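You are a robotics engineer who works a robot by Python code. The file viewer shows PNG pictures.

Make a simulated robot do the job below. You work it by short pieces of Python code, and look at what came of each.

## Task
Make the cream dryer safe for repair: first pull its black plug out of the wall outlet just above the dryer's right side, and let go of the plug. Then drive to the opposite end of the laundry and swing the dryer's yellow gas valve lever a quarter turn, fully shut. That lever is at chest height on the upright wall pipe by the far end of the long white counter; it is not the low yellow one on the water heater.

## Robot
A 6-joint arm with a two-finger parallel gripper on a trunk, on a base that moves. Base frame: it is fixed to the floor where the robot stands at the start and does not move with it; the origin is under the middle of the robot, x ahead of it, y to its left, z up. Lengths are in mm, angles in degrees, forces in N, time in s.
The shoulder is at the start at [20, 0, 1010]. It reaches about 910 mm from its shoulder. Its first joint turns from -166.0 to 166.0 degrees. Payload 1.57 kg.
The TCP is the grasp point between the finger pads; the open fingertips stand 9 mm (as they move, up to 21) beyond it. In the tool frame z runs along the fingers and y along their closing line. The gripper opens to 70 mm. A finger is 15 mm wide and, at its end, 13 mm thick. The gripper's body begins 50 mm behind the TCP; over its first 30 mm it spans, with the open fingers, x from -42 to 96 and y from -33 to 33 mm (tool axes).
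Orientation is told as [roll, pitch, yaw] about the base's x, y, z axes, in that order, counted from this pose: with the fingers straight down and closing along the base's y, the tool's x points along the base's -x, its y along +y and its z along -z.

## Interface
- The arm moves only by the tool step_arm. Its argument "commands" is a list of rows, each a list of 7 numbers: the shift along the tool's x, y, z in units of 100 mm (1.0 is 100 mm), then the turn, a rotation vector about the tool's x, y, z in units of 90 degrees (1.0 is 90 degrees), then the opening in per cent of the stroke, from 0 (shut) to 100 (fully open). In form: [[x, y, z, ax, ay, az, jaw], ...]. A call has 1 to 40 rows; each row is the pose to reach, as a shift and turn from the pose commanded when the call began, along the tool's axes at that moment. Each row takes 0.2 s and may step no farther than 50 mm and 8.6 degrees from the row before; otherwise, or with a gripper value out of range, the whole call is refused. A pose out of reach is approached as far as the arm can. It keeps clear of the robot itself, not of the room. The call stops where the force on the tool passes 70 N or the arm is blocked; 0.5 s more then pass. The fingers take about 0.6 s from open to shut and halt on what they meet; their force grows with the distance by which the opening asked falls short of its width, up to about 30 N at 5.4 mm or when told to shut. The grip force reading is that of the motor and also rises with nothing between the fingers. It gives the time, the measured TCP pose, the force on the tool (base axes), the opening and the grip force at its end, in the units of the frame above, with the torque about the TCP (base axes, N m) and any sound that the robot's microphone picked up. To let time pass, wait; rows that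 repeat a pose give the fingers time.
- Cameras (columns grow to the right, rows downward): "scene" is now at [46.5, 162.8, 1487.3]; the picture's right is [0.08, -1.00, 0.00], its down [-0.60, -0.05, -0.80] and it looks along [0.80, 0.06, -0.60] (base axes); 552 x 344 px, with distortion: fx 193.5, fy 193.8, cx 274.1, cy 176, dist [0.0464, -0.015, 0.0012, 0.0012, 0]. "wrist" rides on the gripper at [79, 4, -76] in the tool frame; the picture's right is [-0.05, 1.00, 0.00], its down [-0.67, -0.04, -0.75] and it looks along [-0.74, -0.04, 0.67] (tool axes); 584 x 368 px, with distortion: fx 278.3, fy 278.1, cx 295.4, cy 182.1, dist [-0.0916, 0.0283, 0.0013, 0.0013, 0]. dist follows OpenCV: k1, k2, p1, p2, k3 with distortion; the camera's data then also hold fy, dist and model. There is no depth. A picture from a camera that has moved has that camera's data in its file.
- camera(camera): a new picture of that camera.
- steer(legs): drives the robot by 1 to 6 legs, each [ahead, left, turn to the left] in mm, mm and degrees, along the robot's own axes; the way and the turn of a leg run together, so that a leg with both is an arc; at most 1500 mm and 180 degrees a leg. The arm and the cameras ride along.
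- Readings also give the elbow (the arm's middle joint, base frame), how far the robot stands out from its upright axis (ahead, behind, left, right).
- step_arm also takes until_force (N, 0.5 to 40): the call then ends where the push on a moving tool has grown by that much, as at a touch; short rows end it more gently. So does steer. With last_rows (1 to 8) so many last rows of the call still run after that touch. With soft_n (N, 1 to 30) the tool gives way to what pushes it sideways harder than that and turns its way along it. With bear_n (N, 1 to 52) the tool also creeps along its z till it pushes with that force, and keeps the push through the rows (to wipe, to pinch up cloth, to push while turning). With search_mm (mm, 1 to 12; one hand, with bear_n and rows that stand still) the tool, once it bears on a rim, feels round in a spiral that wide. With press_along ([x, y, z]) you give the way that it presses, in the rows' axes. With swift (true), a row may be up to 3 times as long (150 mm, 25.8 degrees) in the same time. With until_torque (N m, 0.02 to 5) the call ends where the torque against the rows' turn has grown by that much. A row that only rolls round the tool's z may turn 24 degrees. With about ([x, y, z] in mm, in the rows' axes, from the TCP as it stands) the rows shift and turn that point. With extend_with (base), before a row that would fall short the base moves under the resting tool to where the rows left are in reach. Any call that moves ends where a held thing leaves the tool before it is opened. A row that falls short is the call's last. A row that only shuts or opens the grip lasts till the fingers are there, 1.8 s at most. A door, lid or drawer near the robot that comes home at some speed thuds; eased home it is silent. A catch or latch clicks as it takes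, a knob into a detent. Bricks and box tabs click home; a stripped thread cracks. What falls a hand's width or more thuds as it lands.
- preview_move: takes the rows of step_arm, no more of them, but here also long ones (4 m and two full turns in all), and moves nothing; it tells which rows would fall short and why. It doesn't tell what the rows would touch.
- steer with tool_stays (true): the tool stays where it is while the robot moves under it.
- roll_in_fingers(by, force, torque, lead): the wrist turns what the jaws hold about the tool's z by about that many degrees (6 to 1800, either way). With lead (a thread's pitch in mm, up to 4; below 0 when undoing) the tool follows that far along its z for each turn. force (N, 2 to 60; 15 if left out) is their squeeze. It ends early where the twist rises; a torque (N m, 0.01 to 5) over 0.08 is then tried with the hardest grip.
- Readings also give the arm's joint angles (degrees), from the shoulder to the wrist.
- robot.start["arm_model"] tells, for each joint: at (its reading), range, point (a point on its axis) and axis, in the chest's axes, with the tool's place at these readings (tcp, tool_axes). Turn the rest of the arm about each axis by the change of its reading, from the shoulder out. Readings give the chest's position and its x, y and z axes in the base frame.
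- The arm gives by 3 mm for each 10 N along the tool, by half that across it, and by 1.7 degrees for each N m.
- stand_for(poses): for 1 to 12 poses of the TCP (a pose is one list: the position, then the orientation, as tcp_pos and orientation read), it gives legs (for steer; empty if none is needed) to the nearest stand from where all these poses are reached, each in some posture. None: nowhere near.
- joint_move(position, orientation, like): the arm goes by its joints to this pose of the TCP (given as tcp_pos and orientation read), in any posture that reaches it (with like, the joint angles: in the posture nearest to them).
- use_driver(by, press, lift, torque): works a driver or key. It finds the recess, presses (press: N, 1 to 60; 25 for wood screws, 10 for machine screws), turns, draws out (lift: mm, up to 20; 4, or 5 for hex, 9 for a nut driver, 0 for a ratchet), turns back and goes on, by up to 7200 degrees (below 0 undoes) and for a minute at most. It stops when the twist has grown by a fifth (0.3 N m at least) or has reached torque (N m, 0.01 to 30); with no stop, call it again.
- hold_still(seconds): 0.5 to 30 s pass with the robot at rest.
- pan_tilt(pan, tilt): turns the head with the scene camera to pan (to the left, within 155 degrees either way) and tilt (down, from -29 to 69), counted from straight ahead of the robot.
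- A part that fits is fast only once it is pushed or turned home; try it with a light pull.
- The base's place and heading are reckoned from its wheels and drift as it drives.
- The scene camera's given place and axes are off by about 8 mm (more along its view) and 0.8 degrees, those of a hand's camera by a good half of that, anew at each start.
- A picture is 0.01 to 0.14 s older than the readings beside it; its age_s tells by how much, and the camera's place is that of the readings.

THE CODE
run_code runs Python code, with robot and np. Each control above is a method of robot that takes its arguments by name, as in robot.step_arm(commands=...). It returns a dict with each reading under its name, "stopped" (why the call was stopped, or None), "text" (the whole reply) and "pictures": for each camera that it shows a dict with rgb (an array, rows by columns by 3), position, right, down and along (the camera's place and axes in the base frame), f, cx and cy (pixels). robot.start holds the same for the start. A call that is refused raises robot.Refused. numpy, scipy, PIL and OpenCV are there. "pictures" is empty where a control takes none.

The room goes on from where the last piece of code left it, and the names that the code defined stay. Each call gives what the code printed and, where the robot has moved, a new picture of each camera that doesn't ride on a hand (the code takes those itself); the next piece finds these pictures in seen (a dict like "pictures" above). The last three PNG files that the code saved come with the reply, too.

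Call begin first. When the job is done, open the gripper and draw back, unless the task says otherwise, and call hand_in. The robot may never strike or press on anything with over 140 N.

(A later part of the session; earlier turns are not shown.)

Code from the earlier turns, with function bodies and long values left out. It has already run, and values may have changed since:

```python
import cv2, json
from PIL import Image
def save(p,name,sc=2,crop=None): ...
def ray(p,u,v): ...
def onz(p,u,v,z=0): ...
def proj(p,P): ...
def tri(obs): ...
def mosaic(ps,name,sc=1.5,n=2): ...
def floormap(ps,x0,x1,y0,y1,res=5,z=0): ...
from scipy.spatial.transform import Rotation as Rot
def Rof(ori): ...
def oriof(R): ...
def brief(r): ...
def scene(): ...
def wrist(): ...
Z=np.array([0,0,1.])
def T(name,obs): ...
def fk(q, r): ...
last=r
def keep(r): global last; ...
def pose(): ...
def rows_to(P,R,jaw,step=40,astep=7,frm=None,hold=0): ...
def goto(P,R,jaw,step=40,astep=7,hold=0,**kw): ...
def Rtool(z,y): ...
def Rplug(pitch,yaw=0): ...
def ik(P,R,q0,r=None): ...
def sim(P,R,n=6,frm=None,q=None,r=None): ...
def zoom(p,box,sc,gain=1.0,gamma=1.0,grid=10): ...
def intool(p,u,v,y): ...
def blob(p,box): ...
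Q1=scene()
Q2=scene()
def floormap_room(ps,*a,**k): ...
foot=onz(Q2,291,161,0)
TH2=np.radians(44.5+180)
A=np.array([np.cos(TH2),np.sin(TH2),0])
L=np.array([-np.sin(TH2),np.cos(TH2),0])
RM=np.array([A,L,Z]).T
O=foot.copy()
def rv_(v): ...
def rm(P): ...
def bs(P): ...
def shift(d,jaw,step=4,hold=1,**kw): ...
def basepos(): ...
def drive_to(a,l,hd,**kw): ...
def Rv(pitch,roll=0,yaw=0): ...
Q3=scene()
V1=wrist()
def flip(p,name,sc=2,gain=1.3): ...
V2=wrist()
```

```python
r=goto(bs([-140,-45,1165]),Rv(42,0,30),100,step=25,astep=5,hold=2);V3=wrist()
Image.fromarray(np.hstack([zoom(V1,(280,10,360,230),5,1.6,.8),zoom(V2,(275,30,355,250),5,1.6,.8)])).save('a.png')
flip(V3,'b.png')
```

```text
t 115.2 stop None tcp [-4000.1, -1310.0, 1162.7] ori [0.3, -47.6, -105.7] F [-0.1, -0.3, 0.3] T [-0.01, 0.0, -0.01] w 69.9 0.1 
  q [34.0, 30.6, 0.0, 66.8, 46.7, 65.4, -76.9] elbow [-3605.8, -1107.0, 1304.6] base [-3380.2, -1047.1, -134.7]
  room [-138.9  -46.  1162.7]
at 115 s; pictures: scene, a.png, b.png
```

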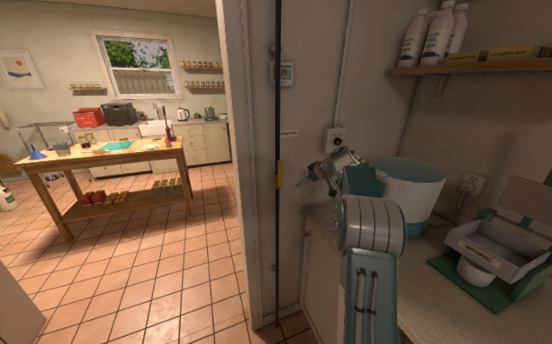

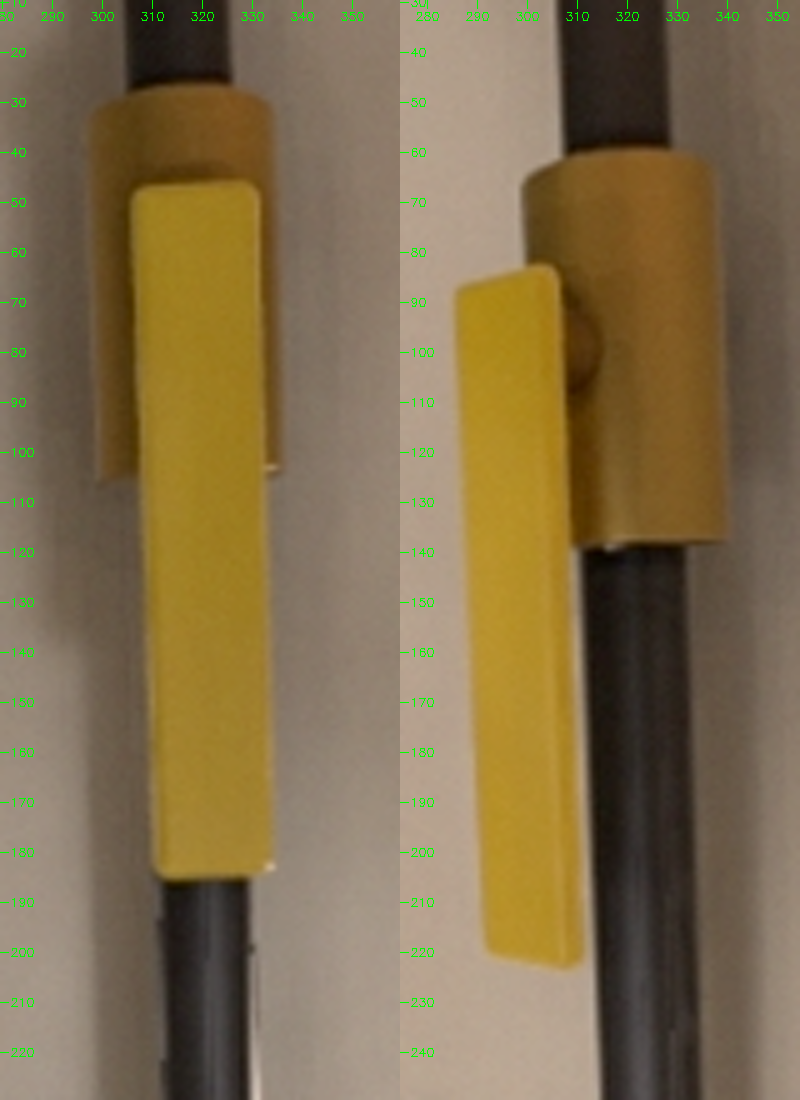

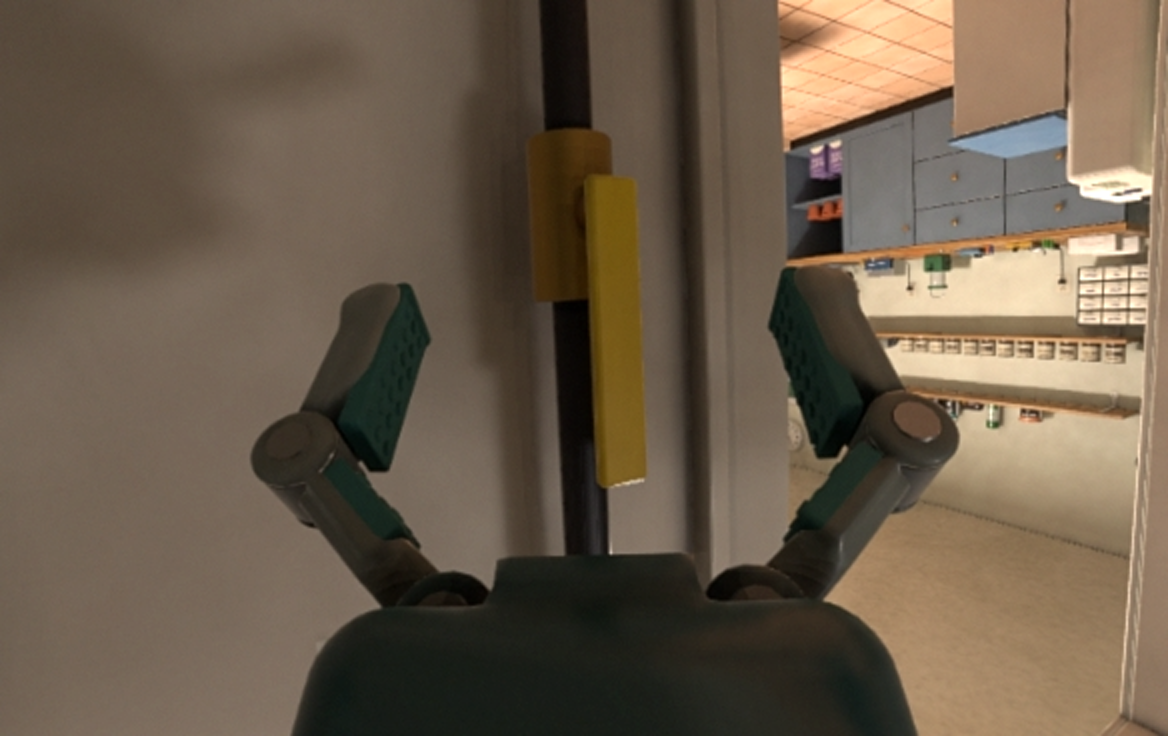

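```python
Image.fromarray(zoom(V3,(255,50,335,255),5,1.8,.8)).save('a.png')
T('tip R(front)',[(V1,311,185.3),(V2,291.5,220.3),(V3,303,243)])
T('tip L(front)',[(V1,334,184.5),(V2,307.5,223.3),(V3,323,239)])
T('heel R',[(V1,306,46.3),(V2,285.5,86.7),(V3,296.5,87)])
T('heel L',[(V1,331,45.5),(V2,302,82.7),(V3,318,89)])
T('body top ctr',[(V1,317.3,104.5),(V2,321,137.3),(V3,287,150)])
T('body bot ctr',[(V1,315.5,32),(V2,319,64.5),(V3,284.7,69)])
T('label c1',[(V1,224.7,235.5),(V2,276,250)])
T('label c2',[(V1,226.5,257),(V2,277,269.5)])
```

```text
tip R(front) room [ -45.     7.3 1227.8] [1.0, 0.6, 0.9]
tip L(front) room [ -45.    27.6 1227.9] [0.4, 0.4, 0.8]
heel R room [ -45.2    7.2 1104.5] [1.7, 0.8, 1.1]
heel L room [ -45.3   27.7 1104.8] [1.0, 0.4, 0.6]
body top ctr room [  -6.4   16.5 1151.2] [0.9, 0.7, 1.5]
body bot ctr room [  -6.7   17.2 1079.3] [1.2, 0.8, 0.6]
label c1 room [  40.2 -106.9 1307.2] [0.5, 0.5]
label c2 room [  40.4 -107.3 1337.8] [0.7, 0.7]
at 115 s; pictures: a.png
```

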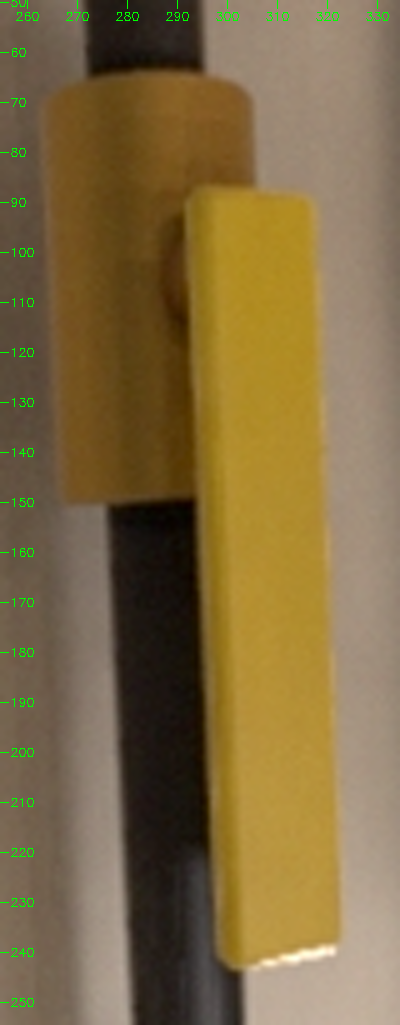

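```python
PIV=np.array([-47,16,1117.]);RAD=86
def arc(deg):
    a=np.radians(deg);return bs(PIV+[0,-RAD*np.sin(a),RAD*np.cos(a)]),Rv(0,deg)
pre=bs([-110,16,1203])
q=sim(pre,Rv(0),4)
q0=sim(*arc(0),1,(pre,Rv(0)),q)
for sg in(1,-1):
    q=q0;print('dir',sg)
    for d in range(0,90,15): q=sim(*arc(sg*(d+15)),1,arc(sg*d),q)
```

```text
[ 32.9  25.3   0.   77.6  59.5  52.5 -84. ] 0.0 elb [-585.   100.5 1317. ] wr [-282.7  -89.9 1273.7] tcp [-131.7  -30.5 1172.8]
[ 30.8  21.2   0.   87.4  78.7  41.4 -97.3] 0.0 elb [-601.3  118.  1329.9] wr [-297.4  -58.1 1251.9] tcp [-124.5  -15.  1182.8]
[  27.6   18.7    0.    95.   106.4   34.9 -118.8] 0.0 elb [-609.6  132.6 1336.8] wr [-303.7  -22.5 1227.7] tcp [-117.2    0.5 1192.9]
[  23.3   18.     0.   100.2  138.5   35.6 -144.4] 0.0 elb [-608.7  144.3 1338.7] wr [-301.1   16.  1203. ] tcp [-110.   16. 1203.]
[  20.8   26.8    0.    86.9  137.7   30.7 -142. ] 0.0 elb [-560.2  133.7 1312.1] wr [-238.1   16.  1203. ] tcp [ -47.   16. 1203.]
dir 1
[  23.    28.2    0.    85.2  134.1   31.9 -123.8] 0.0 elb [-556.   123.8 1307.2] wr [-238.1   -6.3 1200. ] tcp [ -47.    -6.3 1200.1]
[  24.9   29.9    0.    83.9  131.8   33.5 -107.1] 0.0 elb [-550.7  113.7 1300.9] wr [-238.1  -27.  1191.4] tcp [ -47.   -27.  1191.5]
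[ 26.6  31.8   0.   83.  130.9  35.3 -91.7] 0.0 elb [-544.6  103.9 1293.7] wr [-238.1  -44.8 1177.7] tcp [ -47.   -44.8 1177.8]
[ 27.8  33.7   0.   82.8 131.1  37.3 -77.7] 0.0 elb [-538.1   95.2 1285.9] wr [-238.1  -58.5 1159.9] tcp [ -47.   -58.5 1160. ]
[ 28.6  35.6   0.   83.1 132.3  39.2 -64.6] 0.0 elb [-531.5   88.2 1278.1] wr [-238.1  -67.1 1139.2] tcp [ -47.   -67.1 1139.3]
[ 28.8  37.3   0.   84.  134.2  41.2 -52.3] 0.0 elb [-525.    83.5 1270.7] wr [-238.1  -70.  1116.9] tcp [ -47.  -70. 1117.]
dir -1
[  18.5   25.8    0.    88.9  142.5   30.2 -161.5] 0.0 elb [-562.6  142.6 1315.4] wr [-238.1   38.2 1200. ] tcp [ -47.    38.3 1200.1]
[  17.5   25.5    0.    89.   138.6   29.2 -172. ] 15.8 elb [-562.9  146.3 1316.3] wr [-236.2   47.7 1202. ] tcp [ -45.3   54.5 1196.2]
[  17.    25.9    0.    86.1  124.5   25.6 -172. ] 46.9 elb [-560.6  147.4 1315.1] wr [-228.5   50.5 1216. ] tcp [ -39.2   66.1 1194.6]
[  15.4   26.6    0.    83.1  110.1   20.6 -172. ] 74.0 elb [-555.6  151.4 1312.7] wr [-217.4   62.5 1227.6] tcp [ -31.    78.6 1188.9]
[  13.1   27.6    0.    80.8   95.6   14.6 -172. ] 96.5 elb [-548.7  158.  1309.4] wr [-205.4   82.3 1232.2] tcp [ -22.3   90.9 1178.1]
[  10.4   28.6    0.    80.1   80.7    7.5 -172. ] 113.8 elb [-541.3  166.5 1305.6] wr [-195.2  107.4 1226.7] tcp [ -15.5  101.7 1162. ]
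at 115 s; pictures: none, as the robot has not moved
```

```python
r=goto(bs([-110,16,1203]),Rv(0),70,step=25,astep=5,hold=2);V4=wrist();flip(V4,'a.png')
r=goto(bs([-75,16,1203]),Rv(0),60,step=10,astep=5,hold=2);V5=wrist();flip(V5,'b.png')
for V in (V4,V5): print(proj(V,[bs([-45,7.3,1227.8]),bs([-45,27.6,1227.9])])*2)
```

```text
t 118.6 stop None tcp [-3976.1, -1373.4, 1204.9] ori [149.1, -89.7, 75.4] F [-0.9, 0.4, -0.4] T [0.02, -0.03, 0.0] w 48.9 0.0 
  q [23.5, 17.9, 0.0, 100.7, 138.8, 36.3, -144.5] elbow [-3529.5, -1113.7, 1343.2] base [-3380.3, -1047.0, -134.7]
  room [-111.6   16.1 1204.9]
t 119.9 stop None tcp [-4002.6, -1399.0, 1202.4] ori [138.3, -89.6, 86.2] F [-0.3, -0.7, -0.6] T [0.0, 0.03, 0.02] w 42.0 0.1 
  q [22.0, 23.0, 0.0, 93.4, 138.9, 33.7, -143.7] elbow [-3553.0, -1130.4, 1329.8] base [-3380.3, -1047.1, -134.7]
  room [ -74.8   15.7 1202.4]
[[569.3 241.2]
 [634.9 238.5]]
[[568.8 329.9]
 [644.9 327.1]]
at 120 s; pictures: scene, a.png, b.png
```

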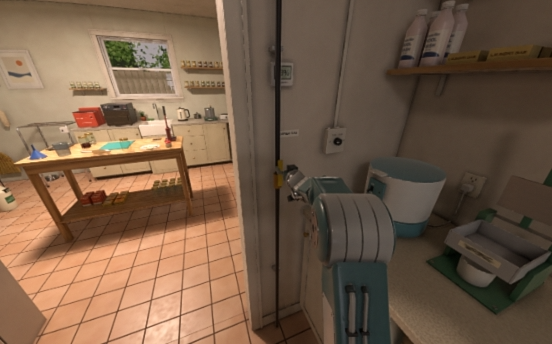

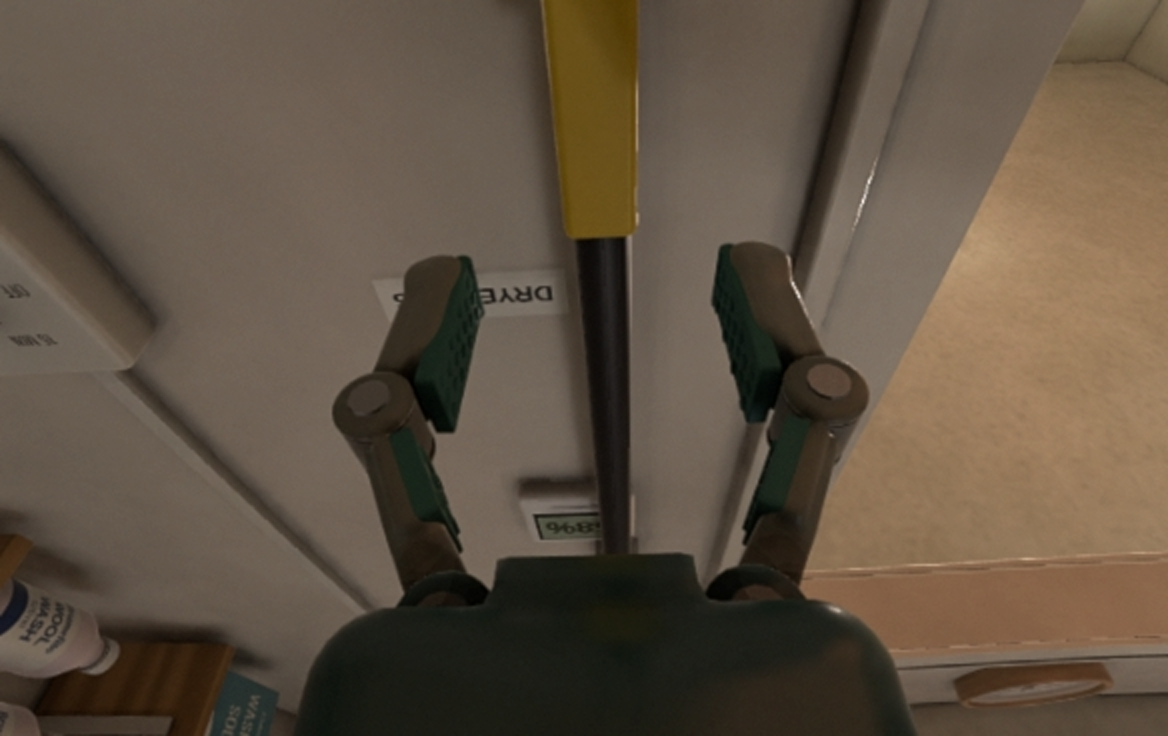

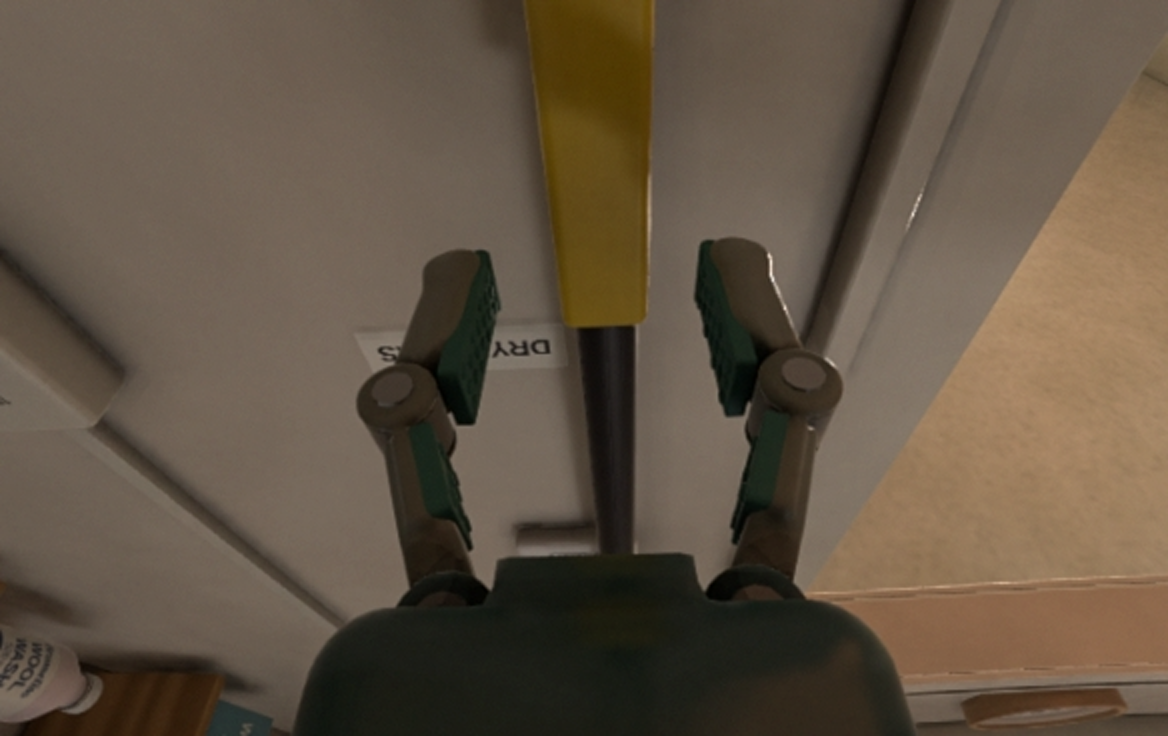

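```python
r=goto(bs([-48,17,1202]),Rv(0),60,step=6,hold=1,until_force=5);V6=wrist();flip(V6,'a.png')
if not r['stopped']:
    r=keep(robot.step_arm(commands=[[0,0,0,0,0,0,48],[0,0,0,0,0,0,38],[0,0,0,0,0,0,38]]));brief(r)
    r=keep(robot.step_arm(commands=[[0,0,0,0,0,0,0]]*3));brief(r);print(rm(r['tcp_pos']),rv_(r['contact_force']))
    V7=wrist();flip(V7,'b.png')
```

```text
t 121.5 stop None tcp [-4020.9, -1420.5, 1203.1] ori [-14.4, -89.5, -121.0] F [-0.1, 0.1, -0.1] T [-0.02, 0.05, -0.02] w 42.0 0.1 
  q [20.7, 26.6, 0.0, 87.4, 137.4, 30.6, -141.9] elbow [-3569.8, -1141.8, 1319.7] base [-3380.3, -1047.0, -134.7]
  room [ -46.6   18.2 1203.1]
t 122.4 stop None tcp [-4022.0, -1419.4, 1201.2] ori [-66.7, -89.7, -68.7] F [-0.2, 0.2, 0.1] T [0.03, 0.04, -0.02] w 26.7 0.1 
  q [20.7, 26.7, 0.0, 87.5, 138.1, 31.1, -142.8] elbow [-3573.3, -1141.5, 1314.9] base [-3380.3, -1047.0, -134.7]
t 123.4 stop None tcp [-4022.3, -1419.0, 1201.5] ori [-3.0, -89.8, -132.5] F [-1.6, 2.7, 1.7] T [-0.07, -0.26, 0.27] w 21.6 29.8 
  q [20.7, 26.7, 0.0, 87.4, 137.9, 30.9, -142.3] elbow [-3573.3, -1141.5, 1314.9] base [-3380.3, -1047.0, -134.7]
[ -46.7   16.2 1201.5] [-0.8 -3.   1.7]
at 123 s; pictures: scene, a.png, b.png
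```

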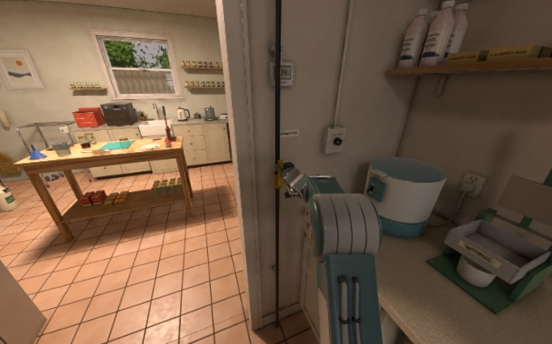

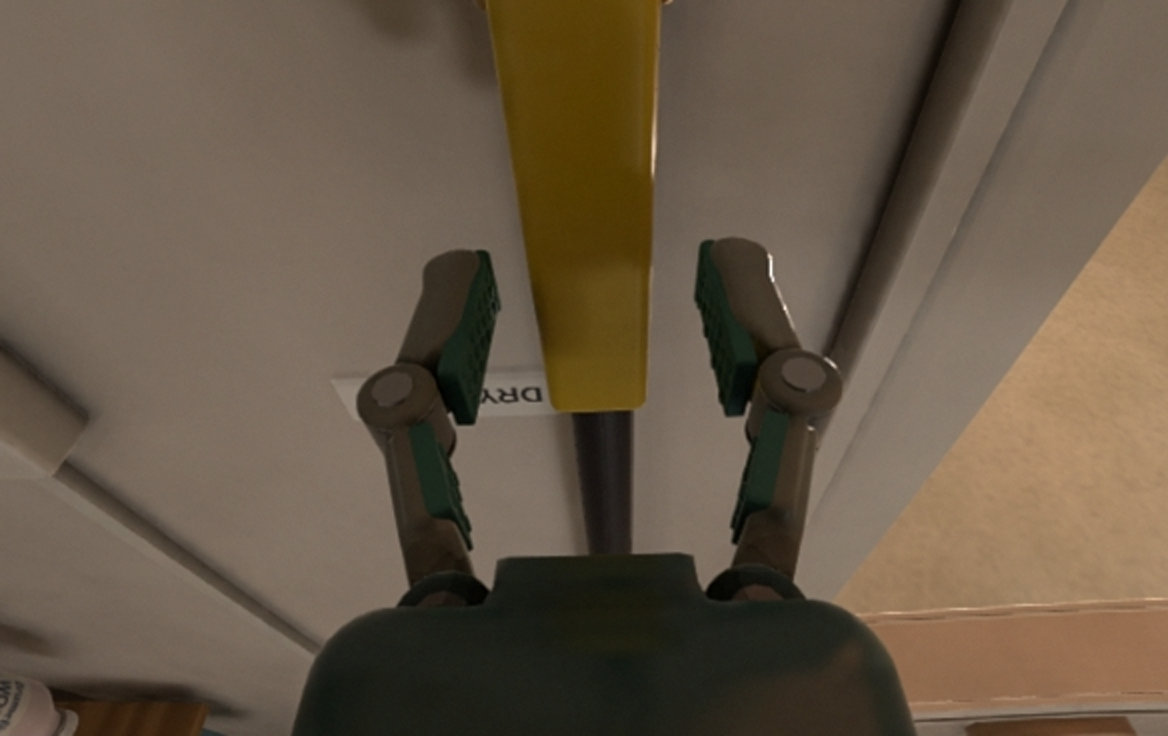

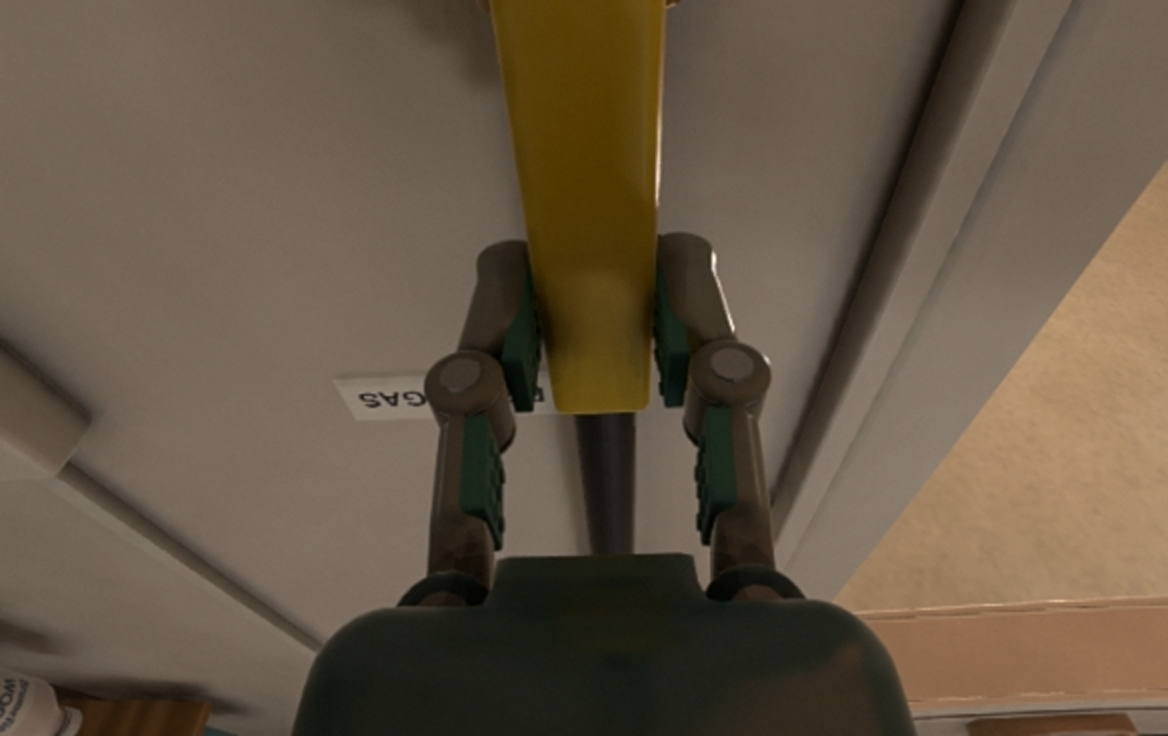

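```python
def report(r):
    p,R=pose();Rr=RM.T@R;x=-Rr[:,0]
    ang=np.degrees(np.arctan2(-x[1],x[2]));P=rm(p);d=P-PIV
    print('  room',P,'tool ang %.1f'%ang,'pos ang %.1f'%np.degrees(np.arctan2(-d[1],d[2])),'rad %.1f'%np.hypot(d[1],d[2]),'Ftool',R.T@np.array(r['contact_force']),'Ttool',np.round(R.T@np.array(r['ft_torque'])*100)) 
def swing(deg,step=2,about=(85,0,0),hold=2,**kw):
    n=int(np.ceil(abs(deg)/step));rows=[[0,0,0,0,0,deg*k/n/90,0] for k in range(1,n+1)];rows+=[rows[-1]]*hold
    r=keep(robot.step_arm(commands=rows,about=list(about),**kw));brief(r);report(r);return r
report(last)
r=swing(10,until_force=18)
flip(wrist(),'a.png')
```

```text
room [ -46.7   16.2 1201.5] tool ang -0.0 pos ang -0.1 rad 84.5 Ftool [-1.7 -3.  -0.8] Ttool [-27.  14.  23.]
t 125.0 stop None tcp [-4031.5, -1409.8, 1201.0] ori [88.3, -80.4, 136.2] F [0.7, -3.9, 0.4] T [0.25, 0.07, -0.13] w 21.6 30.1 
  q [22.2, 27.5, 0.0, 86.3, 135.4, 31.6, -130.4] elbow [-3576.7, -1139.4, 1314.1] base [-3380.3, -1047.1, -134.7]
  room [ -46.6    3.2 1201. ] tool ang 9.6 pos ang 8.7 rad 85.0 Ftool [0.1 3.3 2.2] Ttool [ 15.  10. -23.]
at 125 s; pictures: scene, a.png
```

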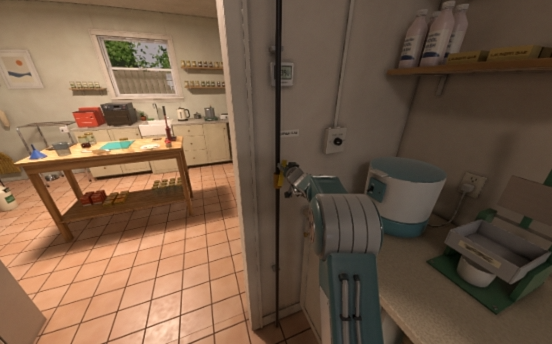

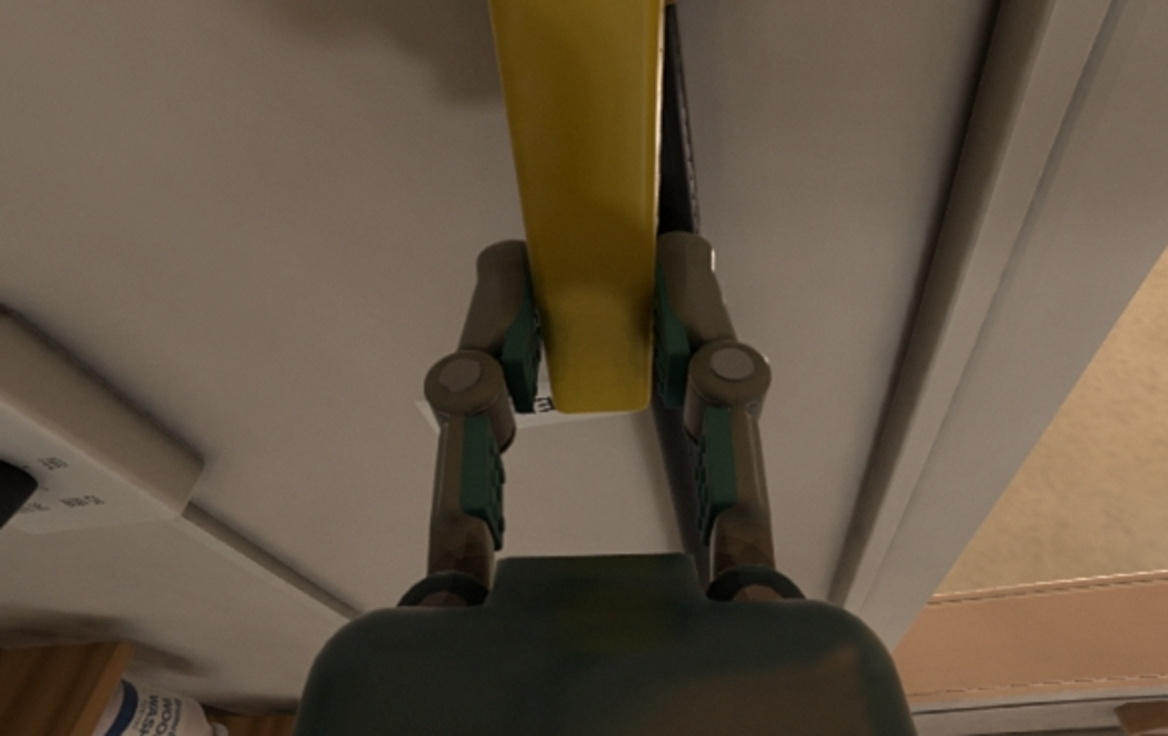

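```python
for d in (25,25,24):
    r=swing(d,until_force=15)
    if r['stopped'] or np.linalg.norm(r['contact_force'])>18: break
flip(wrist(),'a.png')
```

```text
t 128.2 stop None tcp [-4052.7, -1386.0, 1187.7] ori [89.5, -55.5, 135.0] F [0.4, -5.5, 0.4] T [0.26, -0.1, -0.1] w 21.6 29.5 
  q [25.3, 30.1, 0.0, 84.3, 131.7, 34.0, -102.6] elbow [-3595.8, -1132.9, 1305.7] base [-3380.3, -1047.1, -134.7]
  room [ -48.1  -28.6 1187.7] tool ang 34.5 pos ang 32.3 rad 83.6 Ftool [2.  3.7 3.6] Ttool [ 23.  15. -11.]
t 131.4 stop None tcp [-4071.7, -1368.5, 1161.8] ori [89.8, -30.3, 134.7] F [2.1, -4.4, 2.2] T [0.21, -0.1, 0.02] w 21.6 29.7 
  q [27.6, 33.3, 0.0, 83.5, 131.5, 37.2, -78.3] elbow [-3610.3, -1131.9, 1290.4] base [-3380.3, -1047.1, -134.7]
  room [ -46.9  -54.4 1161.8] tool ang 59.7 pos ang 57.5 rad 83.5 Ftool [2.9 4.2 1.6] Ttool [18. 13. -8.]
t 134.4 stop None tcp [-4079.1, -1361.1, 1129.6] ori [89.9, -6.2, 134.7] F [2.1, -5.2, 5.2] T [-0.01, 0.09, -0.15] w 21.6 30.1 
  q [28.6, 36.2, 0.0, 84.2, 133.5, 40.4, -57.5] elbow [-3628.6, -1131.4, 1279.8] base [-3380.3, -1047.0, -134.7]
  room [ -46.8  -64.9 1129.6] tool ang 83.8 pos ang 81.1 rad 81.9 Ftool [4.6 5.7 2.2] Ttool [ -5. -16.  -6.]
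at 134 s; pictures: scene, a.png
```

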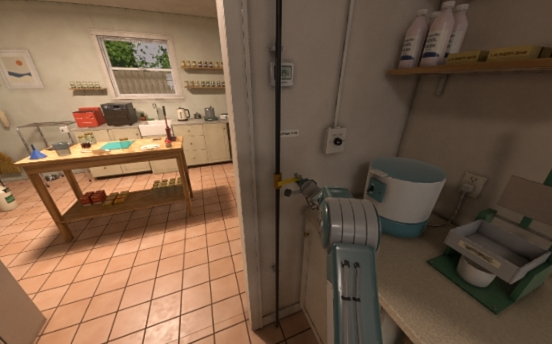

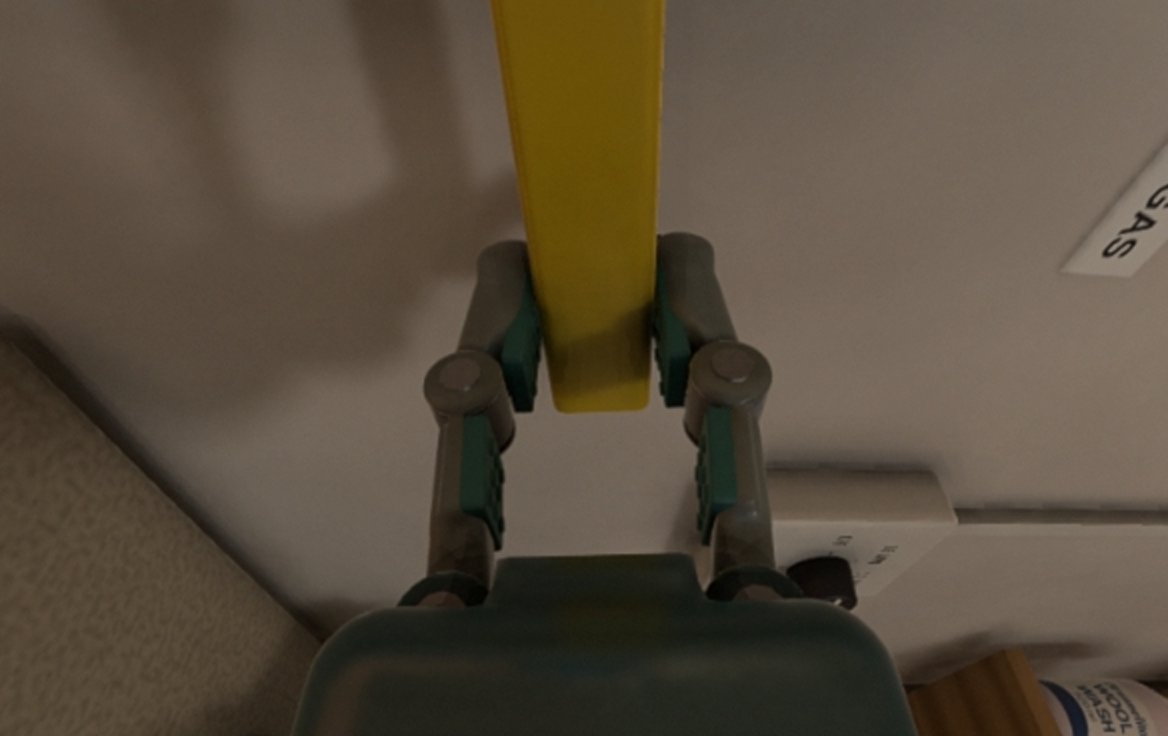

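```python
def tq(r):
    p,R=pose();F=R.T@np.array(r['contact_force']);Tz=(R.T@np.array(r['ft_torque']))[2]
    return -(Tz-0.085*F[1])
for i in range(7):
    r=swing(3,step=1,hold=3,about=(83.5,0,0),until_force=10)
    t=tq(r);print('   resisting torque %.2f'%t)
    if r['stopped'] or t>1.4: break
flip(wrist(),'a.png')
```

```text
t 135.8 stop None tcp [-4079.9, -1360.3, 1125.2] ori [89.9, -3.0, 134.7] F [2.9, -5.7, 4.9] T [-0.09, -0.1, 0.05] w 21.6 30.4 
  q [28.6, 36.6, 0.0, 84.4, 133.9, 40.9, -54.8] elbow [-3629.6, -1131.5, 1277.2] base [-3380.2, -1047.1, -134.7]
  room [ -46.8  -66.  1125.2] tool ang 87.0 pos ang 84.3 rad 82.5 Ftool [5.8 5.2 1.9] Ttool [ 1.  5. 13.]
   resisting torque 0.31
t 137.2 stop None tcp [-4079.0, -1359.9, 1120.4] ori [89.9, -0.5, 134.8] F [5.3, -4.1, 4.0] T [0.13, -0.02, -0.01] w 21.6 29.6 
  q [28.6, 36.9, 0.0, 84.5, 134.2, 41.2, -52.7] elbow [-3631.2, -1132.2, 1276.9] base [-3380.2, -1047.0, -134.7]
  room [ -47.7  -65.7 1120.4] tool ang 89.5 pos ang 87.6 rad 81.8 Ftool [ 6.6  4.1 -0.9] Ttool [11. -1. -8.]
   resisting torque 0.42
t 138.6 stop None tcp [-4078.5, -1359.7, 1119.7] ori [90.3, 1.5, 134.8] F [1.8, -4.2, 12.4] T [0.44, 0.59, 0.02] w 21.9 29.7 
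  q [28.6, 37.1, 0.0, 84.5, 134.6, 41.7, -51.1] elbow [-3631.8, -1129.2, 1275.2] base [-3380.3, -1047.0, -134.7]
  room [ -48.2  -65.5 1119.7] tool ang 91.5 pos ang 88.1 rad 81.5 Ftool [ 4.6 12.3  1.7] Ttool [-11.   3. -73.]
   resisting torque 1.77
at 139 s; pictures: scene, a.png
```

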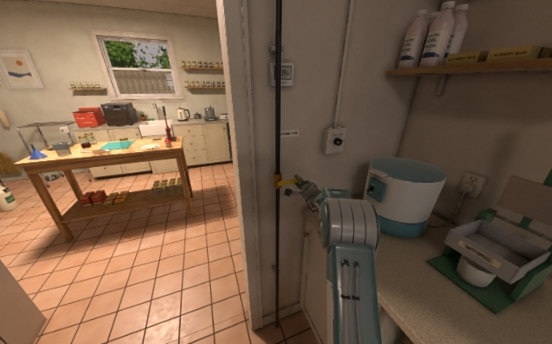

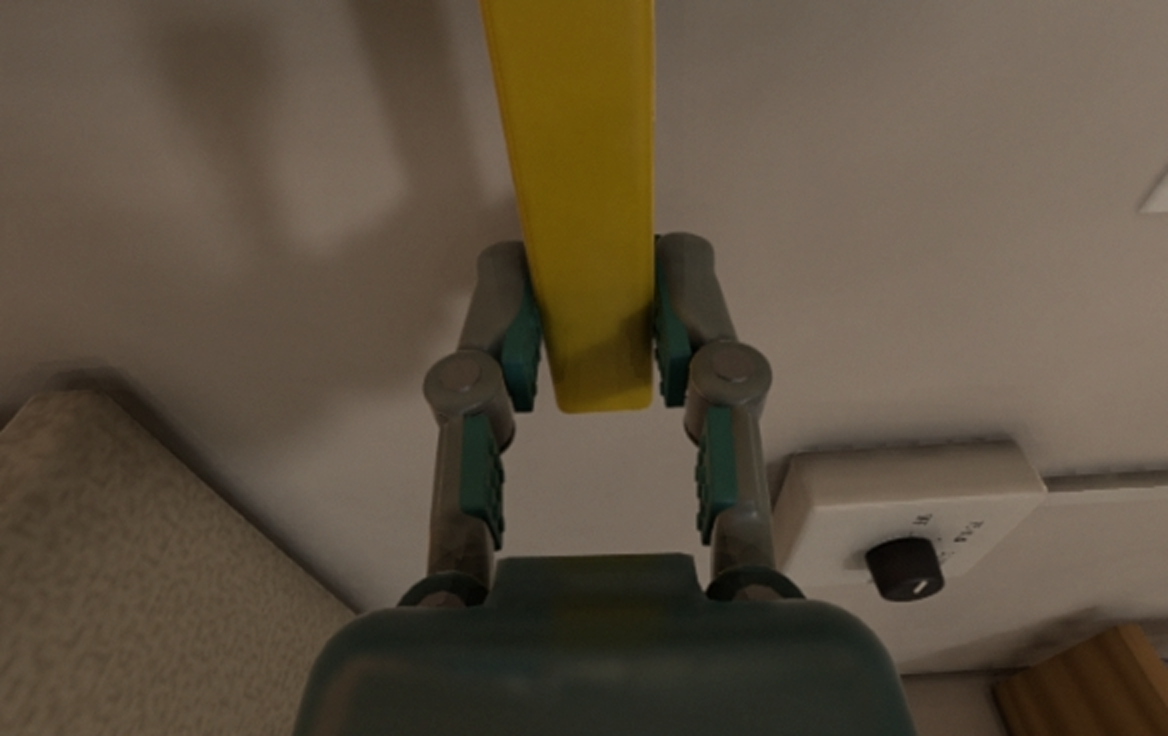

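```python
r=keep(robot.step_arm(commands=[[0,0,0,0,0,0,j] for j in (30,38,48,60,70,80,80)]));brief(r);report(r)
r=shift(-A*75,80,step=8)
flip(wrist(),'a.png')
sim(bs([-190,-10,1170]),Rv(38),4)
```

```text
t 141.4 stop None tcp [-4079.0, -1359.4, 1119.9] ori [90.1, 1.0, 134.7] F [-0.3, -0.1, 0.1] T [0.05, 0.0, -0.04] w 56.1 0.1 
  q [28.6, 36.9, 0.0, 84.6, 134.5, 41.5, -51.6] elbow [-3631.7, -1132.1, 1277.8] base [-3380.2, -1047.0, -134.7]
  room [ -48.   -66.1 1119.9] tool ang 91.0 pos ang 88.0 rad 82.1 Ftool [-0.1  0.1  0.3] Ttool [ 3. -4. -4.]
t 143.8 stop None tcp [-4026.3, -1304.9, 1113.5] ori [89.6, 2.8, 134.3] F [0.0, 0.3, 0.3] T [0.0, 0.01, -0.03] w 56.1 0.1 
  q [32.6, 28.1, 0.0, 100.9, 135.3, 48.4, -54.1] elbow [-3589.2, -1104.2, 1309.5] base [-3380.2, -1047.0, -134.7]
  room [-123.8  -68.  1113.5] Froom [-0.2 -0.2  0.3]
[ 34.   23.6   0.  100.  115.3  43.7 -59.4] 0.0 elb [-595.   102.1 1323.3] wr [-328.2  -73.  1157. ] tcp [-140.4  -53.5 1127.6]
[ 33.7  19.1   0.   98.6  93.8  38.9 -61.8] 0.0 elb [-616.   116.6 1336.6] wr [-335.7  -65.7 1203.8] tcp [-156.9  -39.  1141.8]
[ 31.8  14.6   0.   97.2  69.8  34.8 -60.6] 0.0 elb [-635.4  134.5 1347.5] wr [-339.   -44.3 1249.2] tcp [-173.5  -24.5 1155.9]
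[ 28.2  10.4   0.   96.5  43.4  32.  -56.6] 0.0 elb [-653.9  153.2 1356. ] wr [-340.6  -10.1 1287.6] tcp [-190.  -10. 1170.]
at 144 s; pictures: scene, a.png
```

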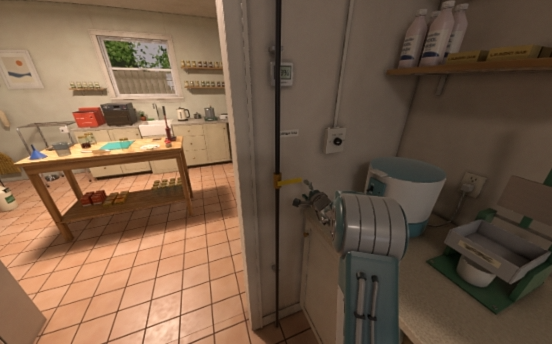

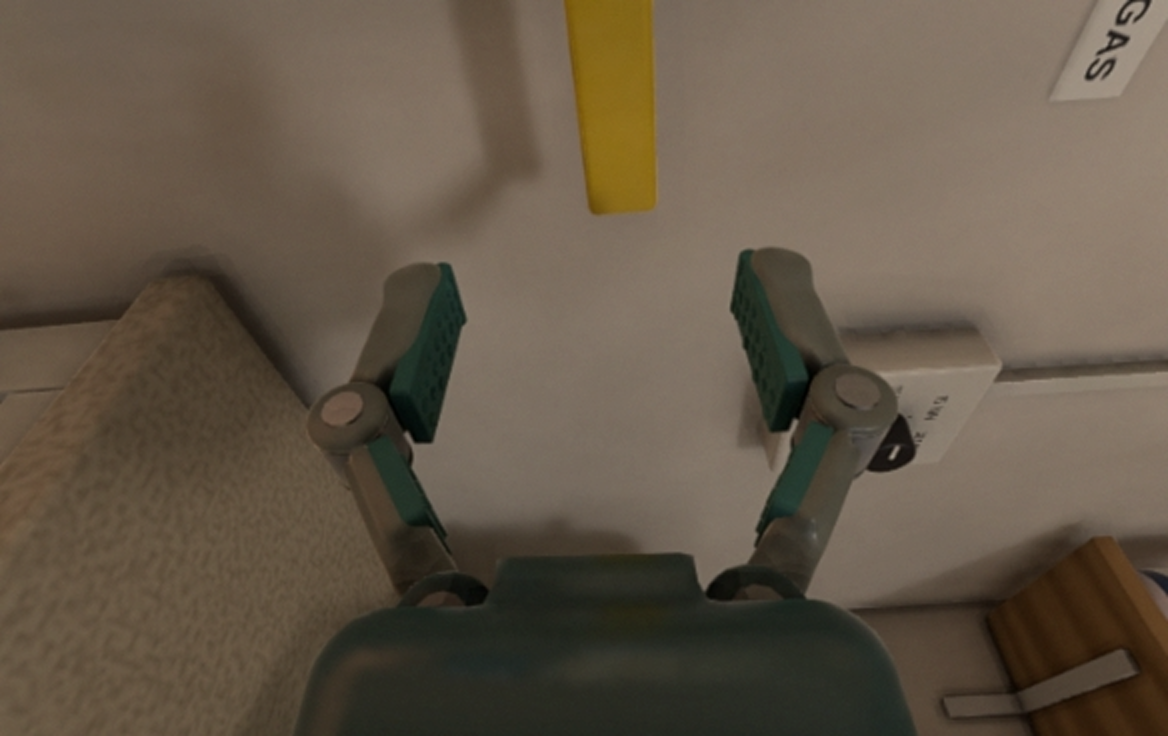

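```python
r=goto(bs([-190,-20,1160]),Rv(40),100,step=25,astep=6,hold=2);V8=wrist();flip(V8,'a.png')
def rect(p,a,l0,l1,z0,z1,res=.25):
    ls=np.arange(l0,l1,-res);zs=np.arange(z1,z0,-res);LL,ZZ=np.meshgrid(ls,zs)
    P=np.stack([np.full_like(LL,a),LL,ZZ],-1).reshape(-1,3)@RM.T+O
    uv=proj(p,P).reshape(*LL.shape,2).astype(np.float32)
    return cv2.remap(p['rgb'],uv[...,0],uv[...,1],cv2.INTER_CUBIC)
def lever_angle(p):
    im=rect(p,-45,70,-120,1050,1250);f=im.astype(float)
    m=((f[...,1]>0.68*f[...,0])&(f[...,2]<0.4*f[...,0])&(f[...,0]>60)).astype(np.uint8)
    m=cv2.morphologyEx(m,cv2.MORPH_OPEN,np.ones((15,15),np.uint8))
    n,lab,st,_=cv2.connectedComponentsWithStats(m);k=1+np.argmax(st[1:,4]);ys,xs=np.nonzero(lab==k)
    ev,vec=np.linalg.eigh(np.cov(xs,-ys));v=vec[:,1];v=v*np.sign(v[0]+v[1])
    return np.degrees(np.arctan2(v[0],v[1])),im
a1,i1=lever_angle(V1);a2,i2=lever_angle(V8);print(a1,a2)
Image.fromarray(np.hstack([i1,i2])).save('b.png')
```

```text
t 147.9 stop None tcp [-3945.0, -1293.7, 1160.7] ori [0.2, -50.2, -135.4] F [0.1, 0.2, 0.0] T [0.01, -0.05, 0.0] w 70.1 0.0 
  q [29.2, 12.0, 0.0, 95.7, 42.6, 33.3, -56.8] elbow [-3502.4, -1090.5, 1354.7] base [-3380.2, -1047.0, -134.7]
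  room [-189.7  -19.  1160.7]
0.023041700502655974 90.02771185744737
at 148 s; pictures: scene, a.png, b.png
```

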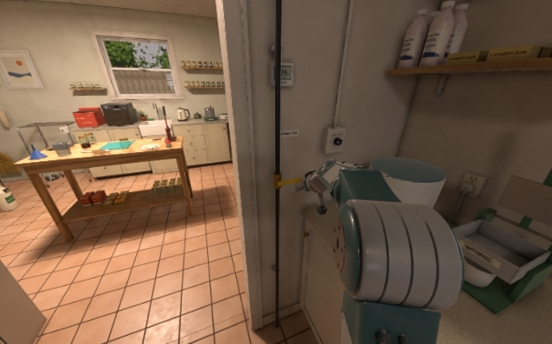

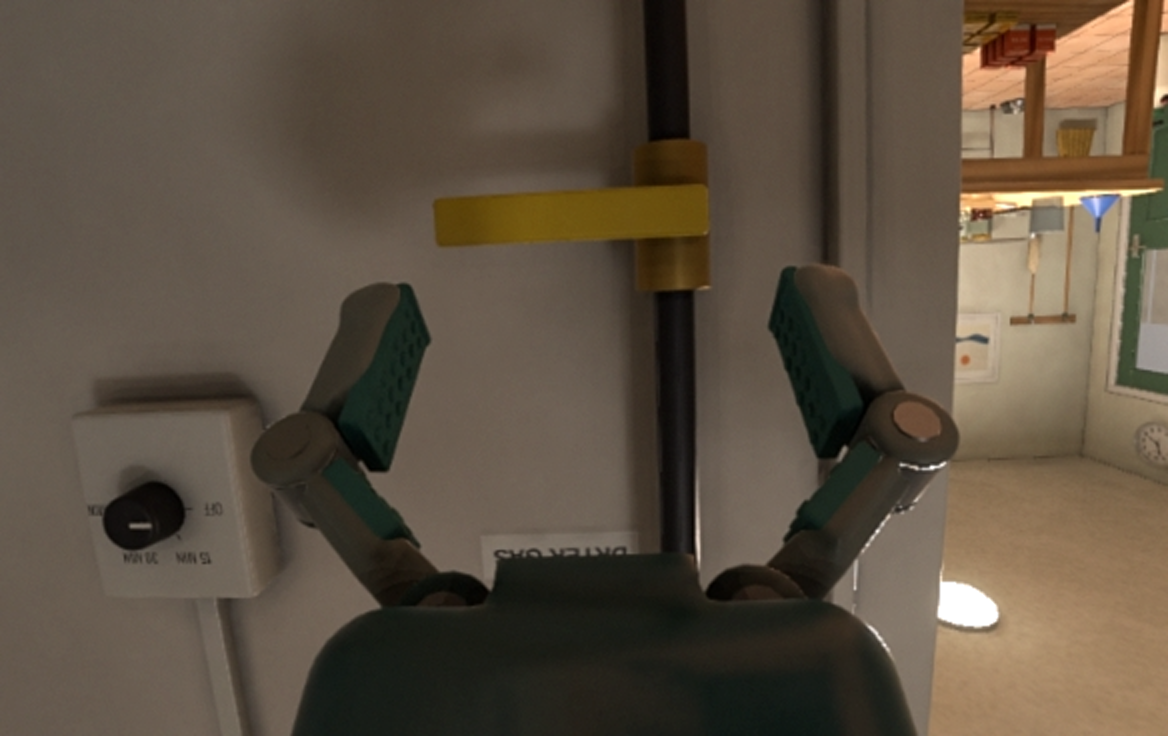

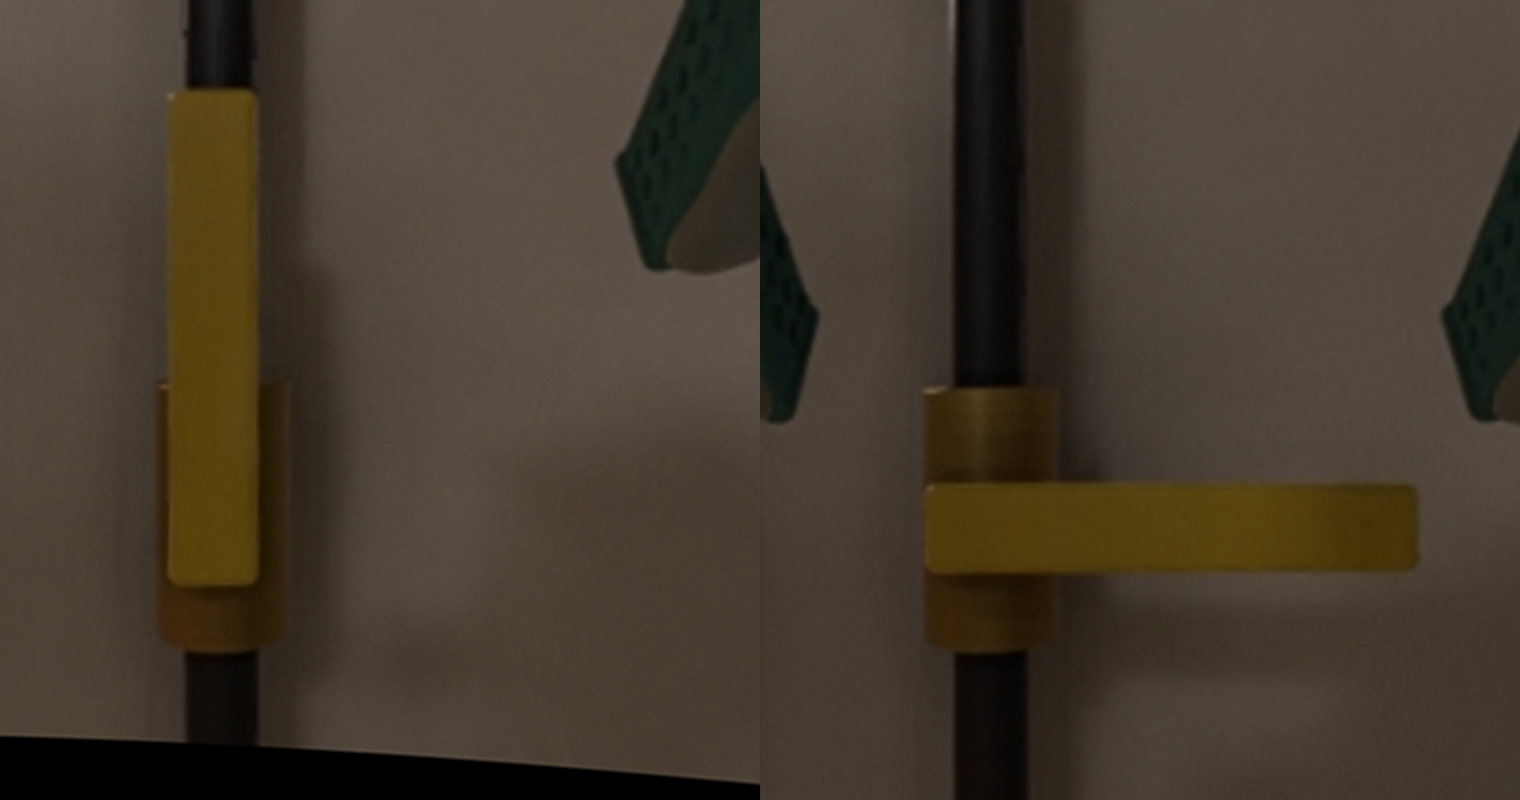

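```python
r=goto(bs([-425,55,1230]),Rv(90),100,step=30,hold=1)
robot.pan_tilt(pan=155,tilt=20);Q5=scene();save(Q5,'a.png',3)
robot.pan_tilt(pan=-22,tilt=25);save(scene(),'b.png',2)
```

```text
t 151.0 stop None tcp [-3725.3, -1183.9, 1229.1] ori [0.1, 0.0, -135.8] F [0.3, -0.2, 0.6] T [0.01, 0.01, 0.0] w 70.1 0.1 
  q [25.0, -6.7, 0.0, 95.2, 0.1, 91.4, -24.0] elbow [-3390.5, -1063.3, 1375.6] base [-3380.3, -1047.0, -134.7]
  room [-423.3   56.7 1229.1]
at 157 s; pictures: scene, a.png, b.png
```

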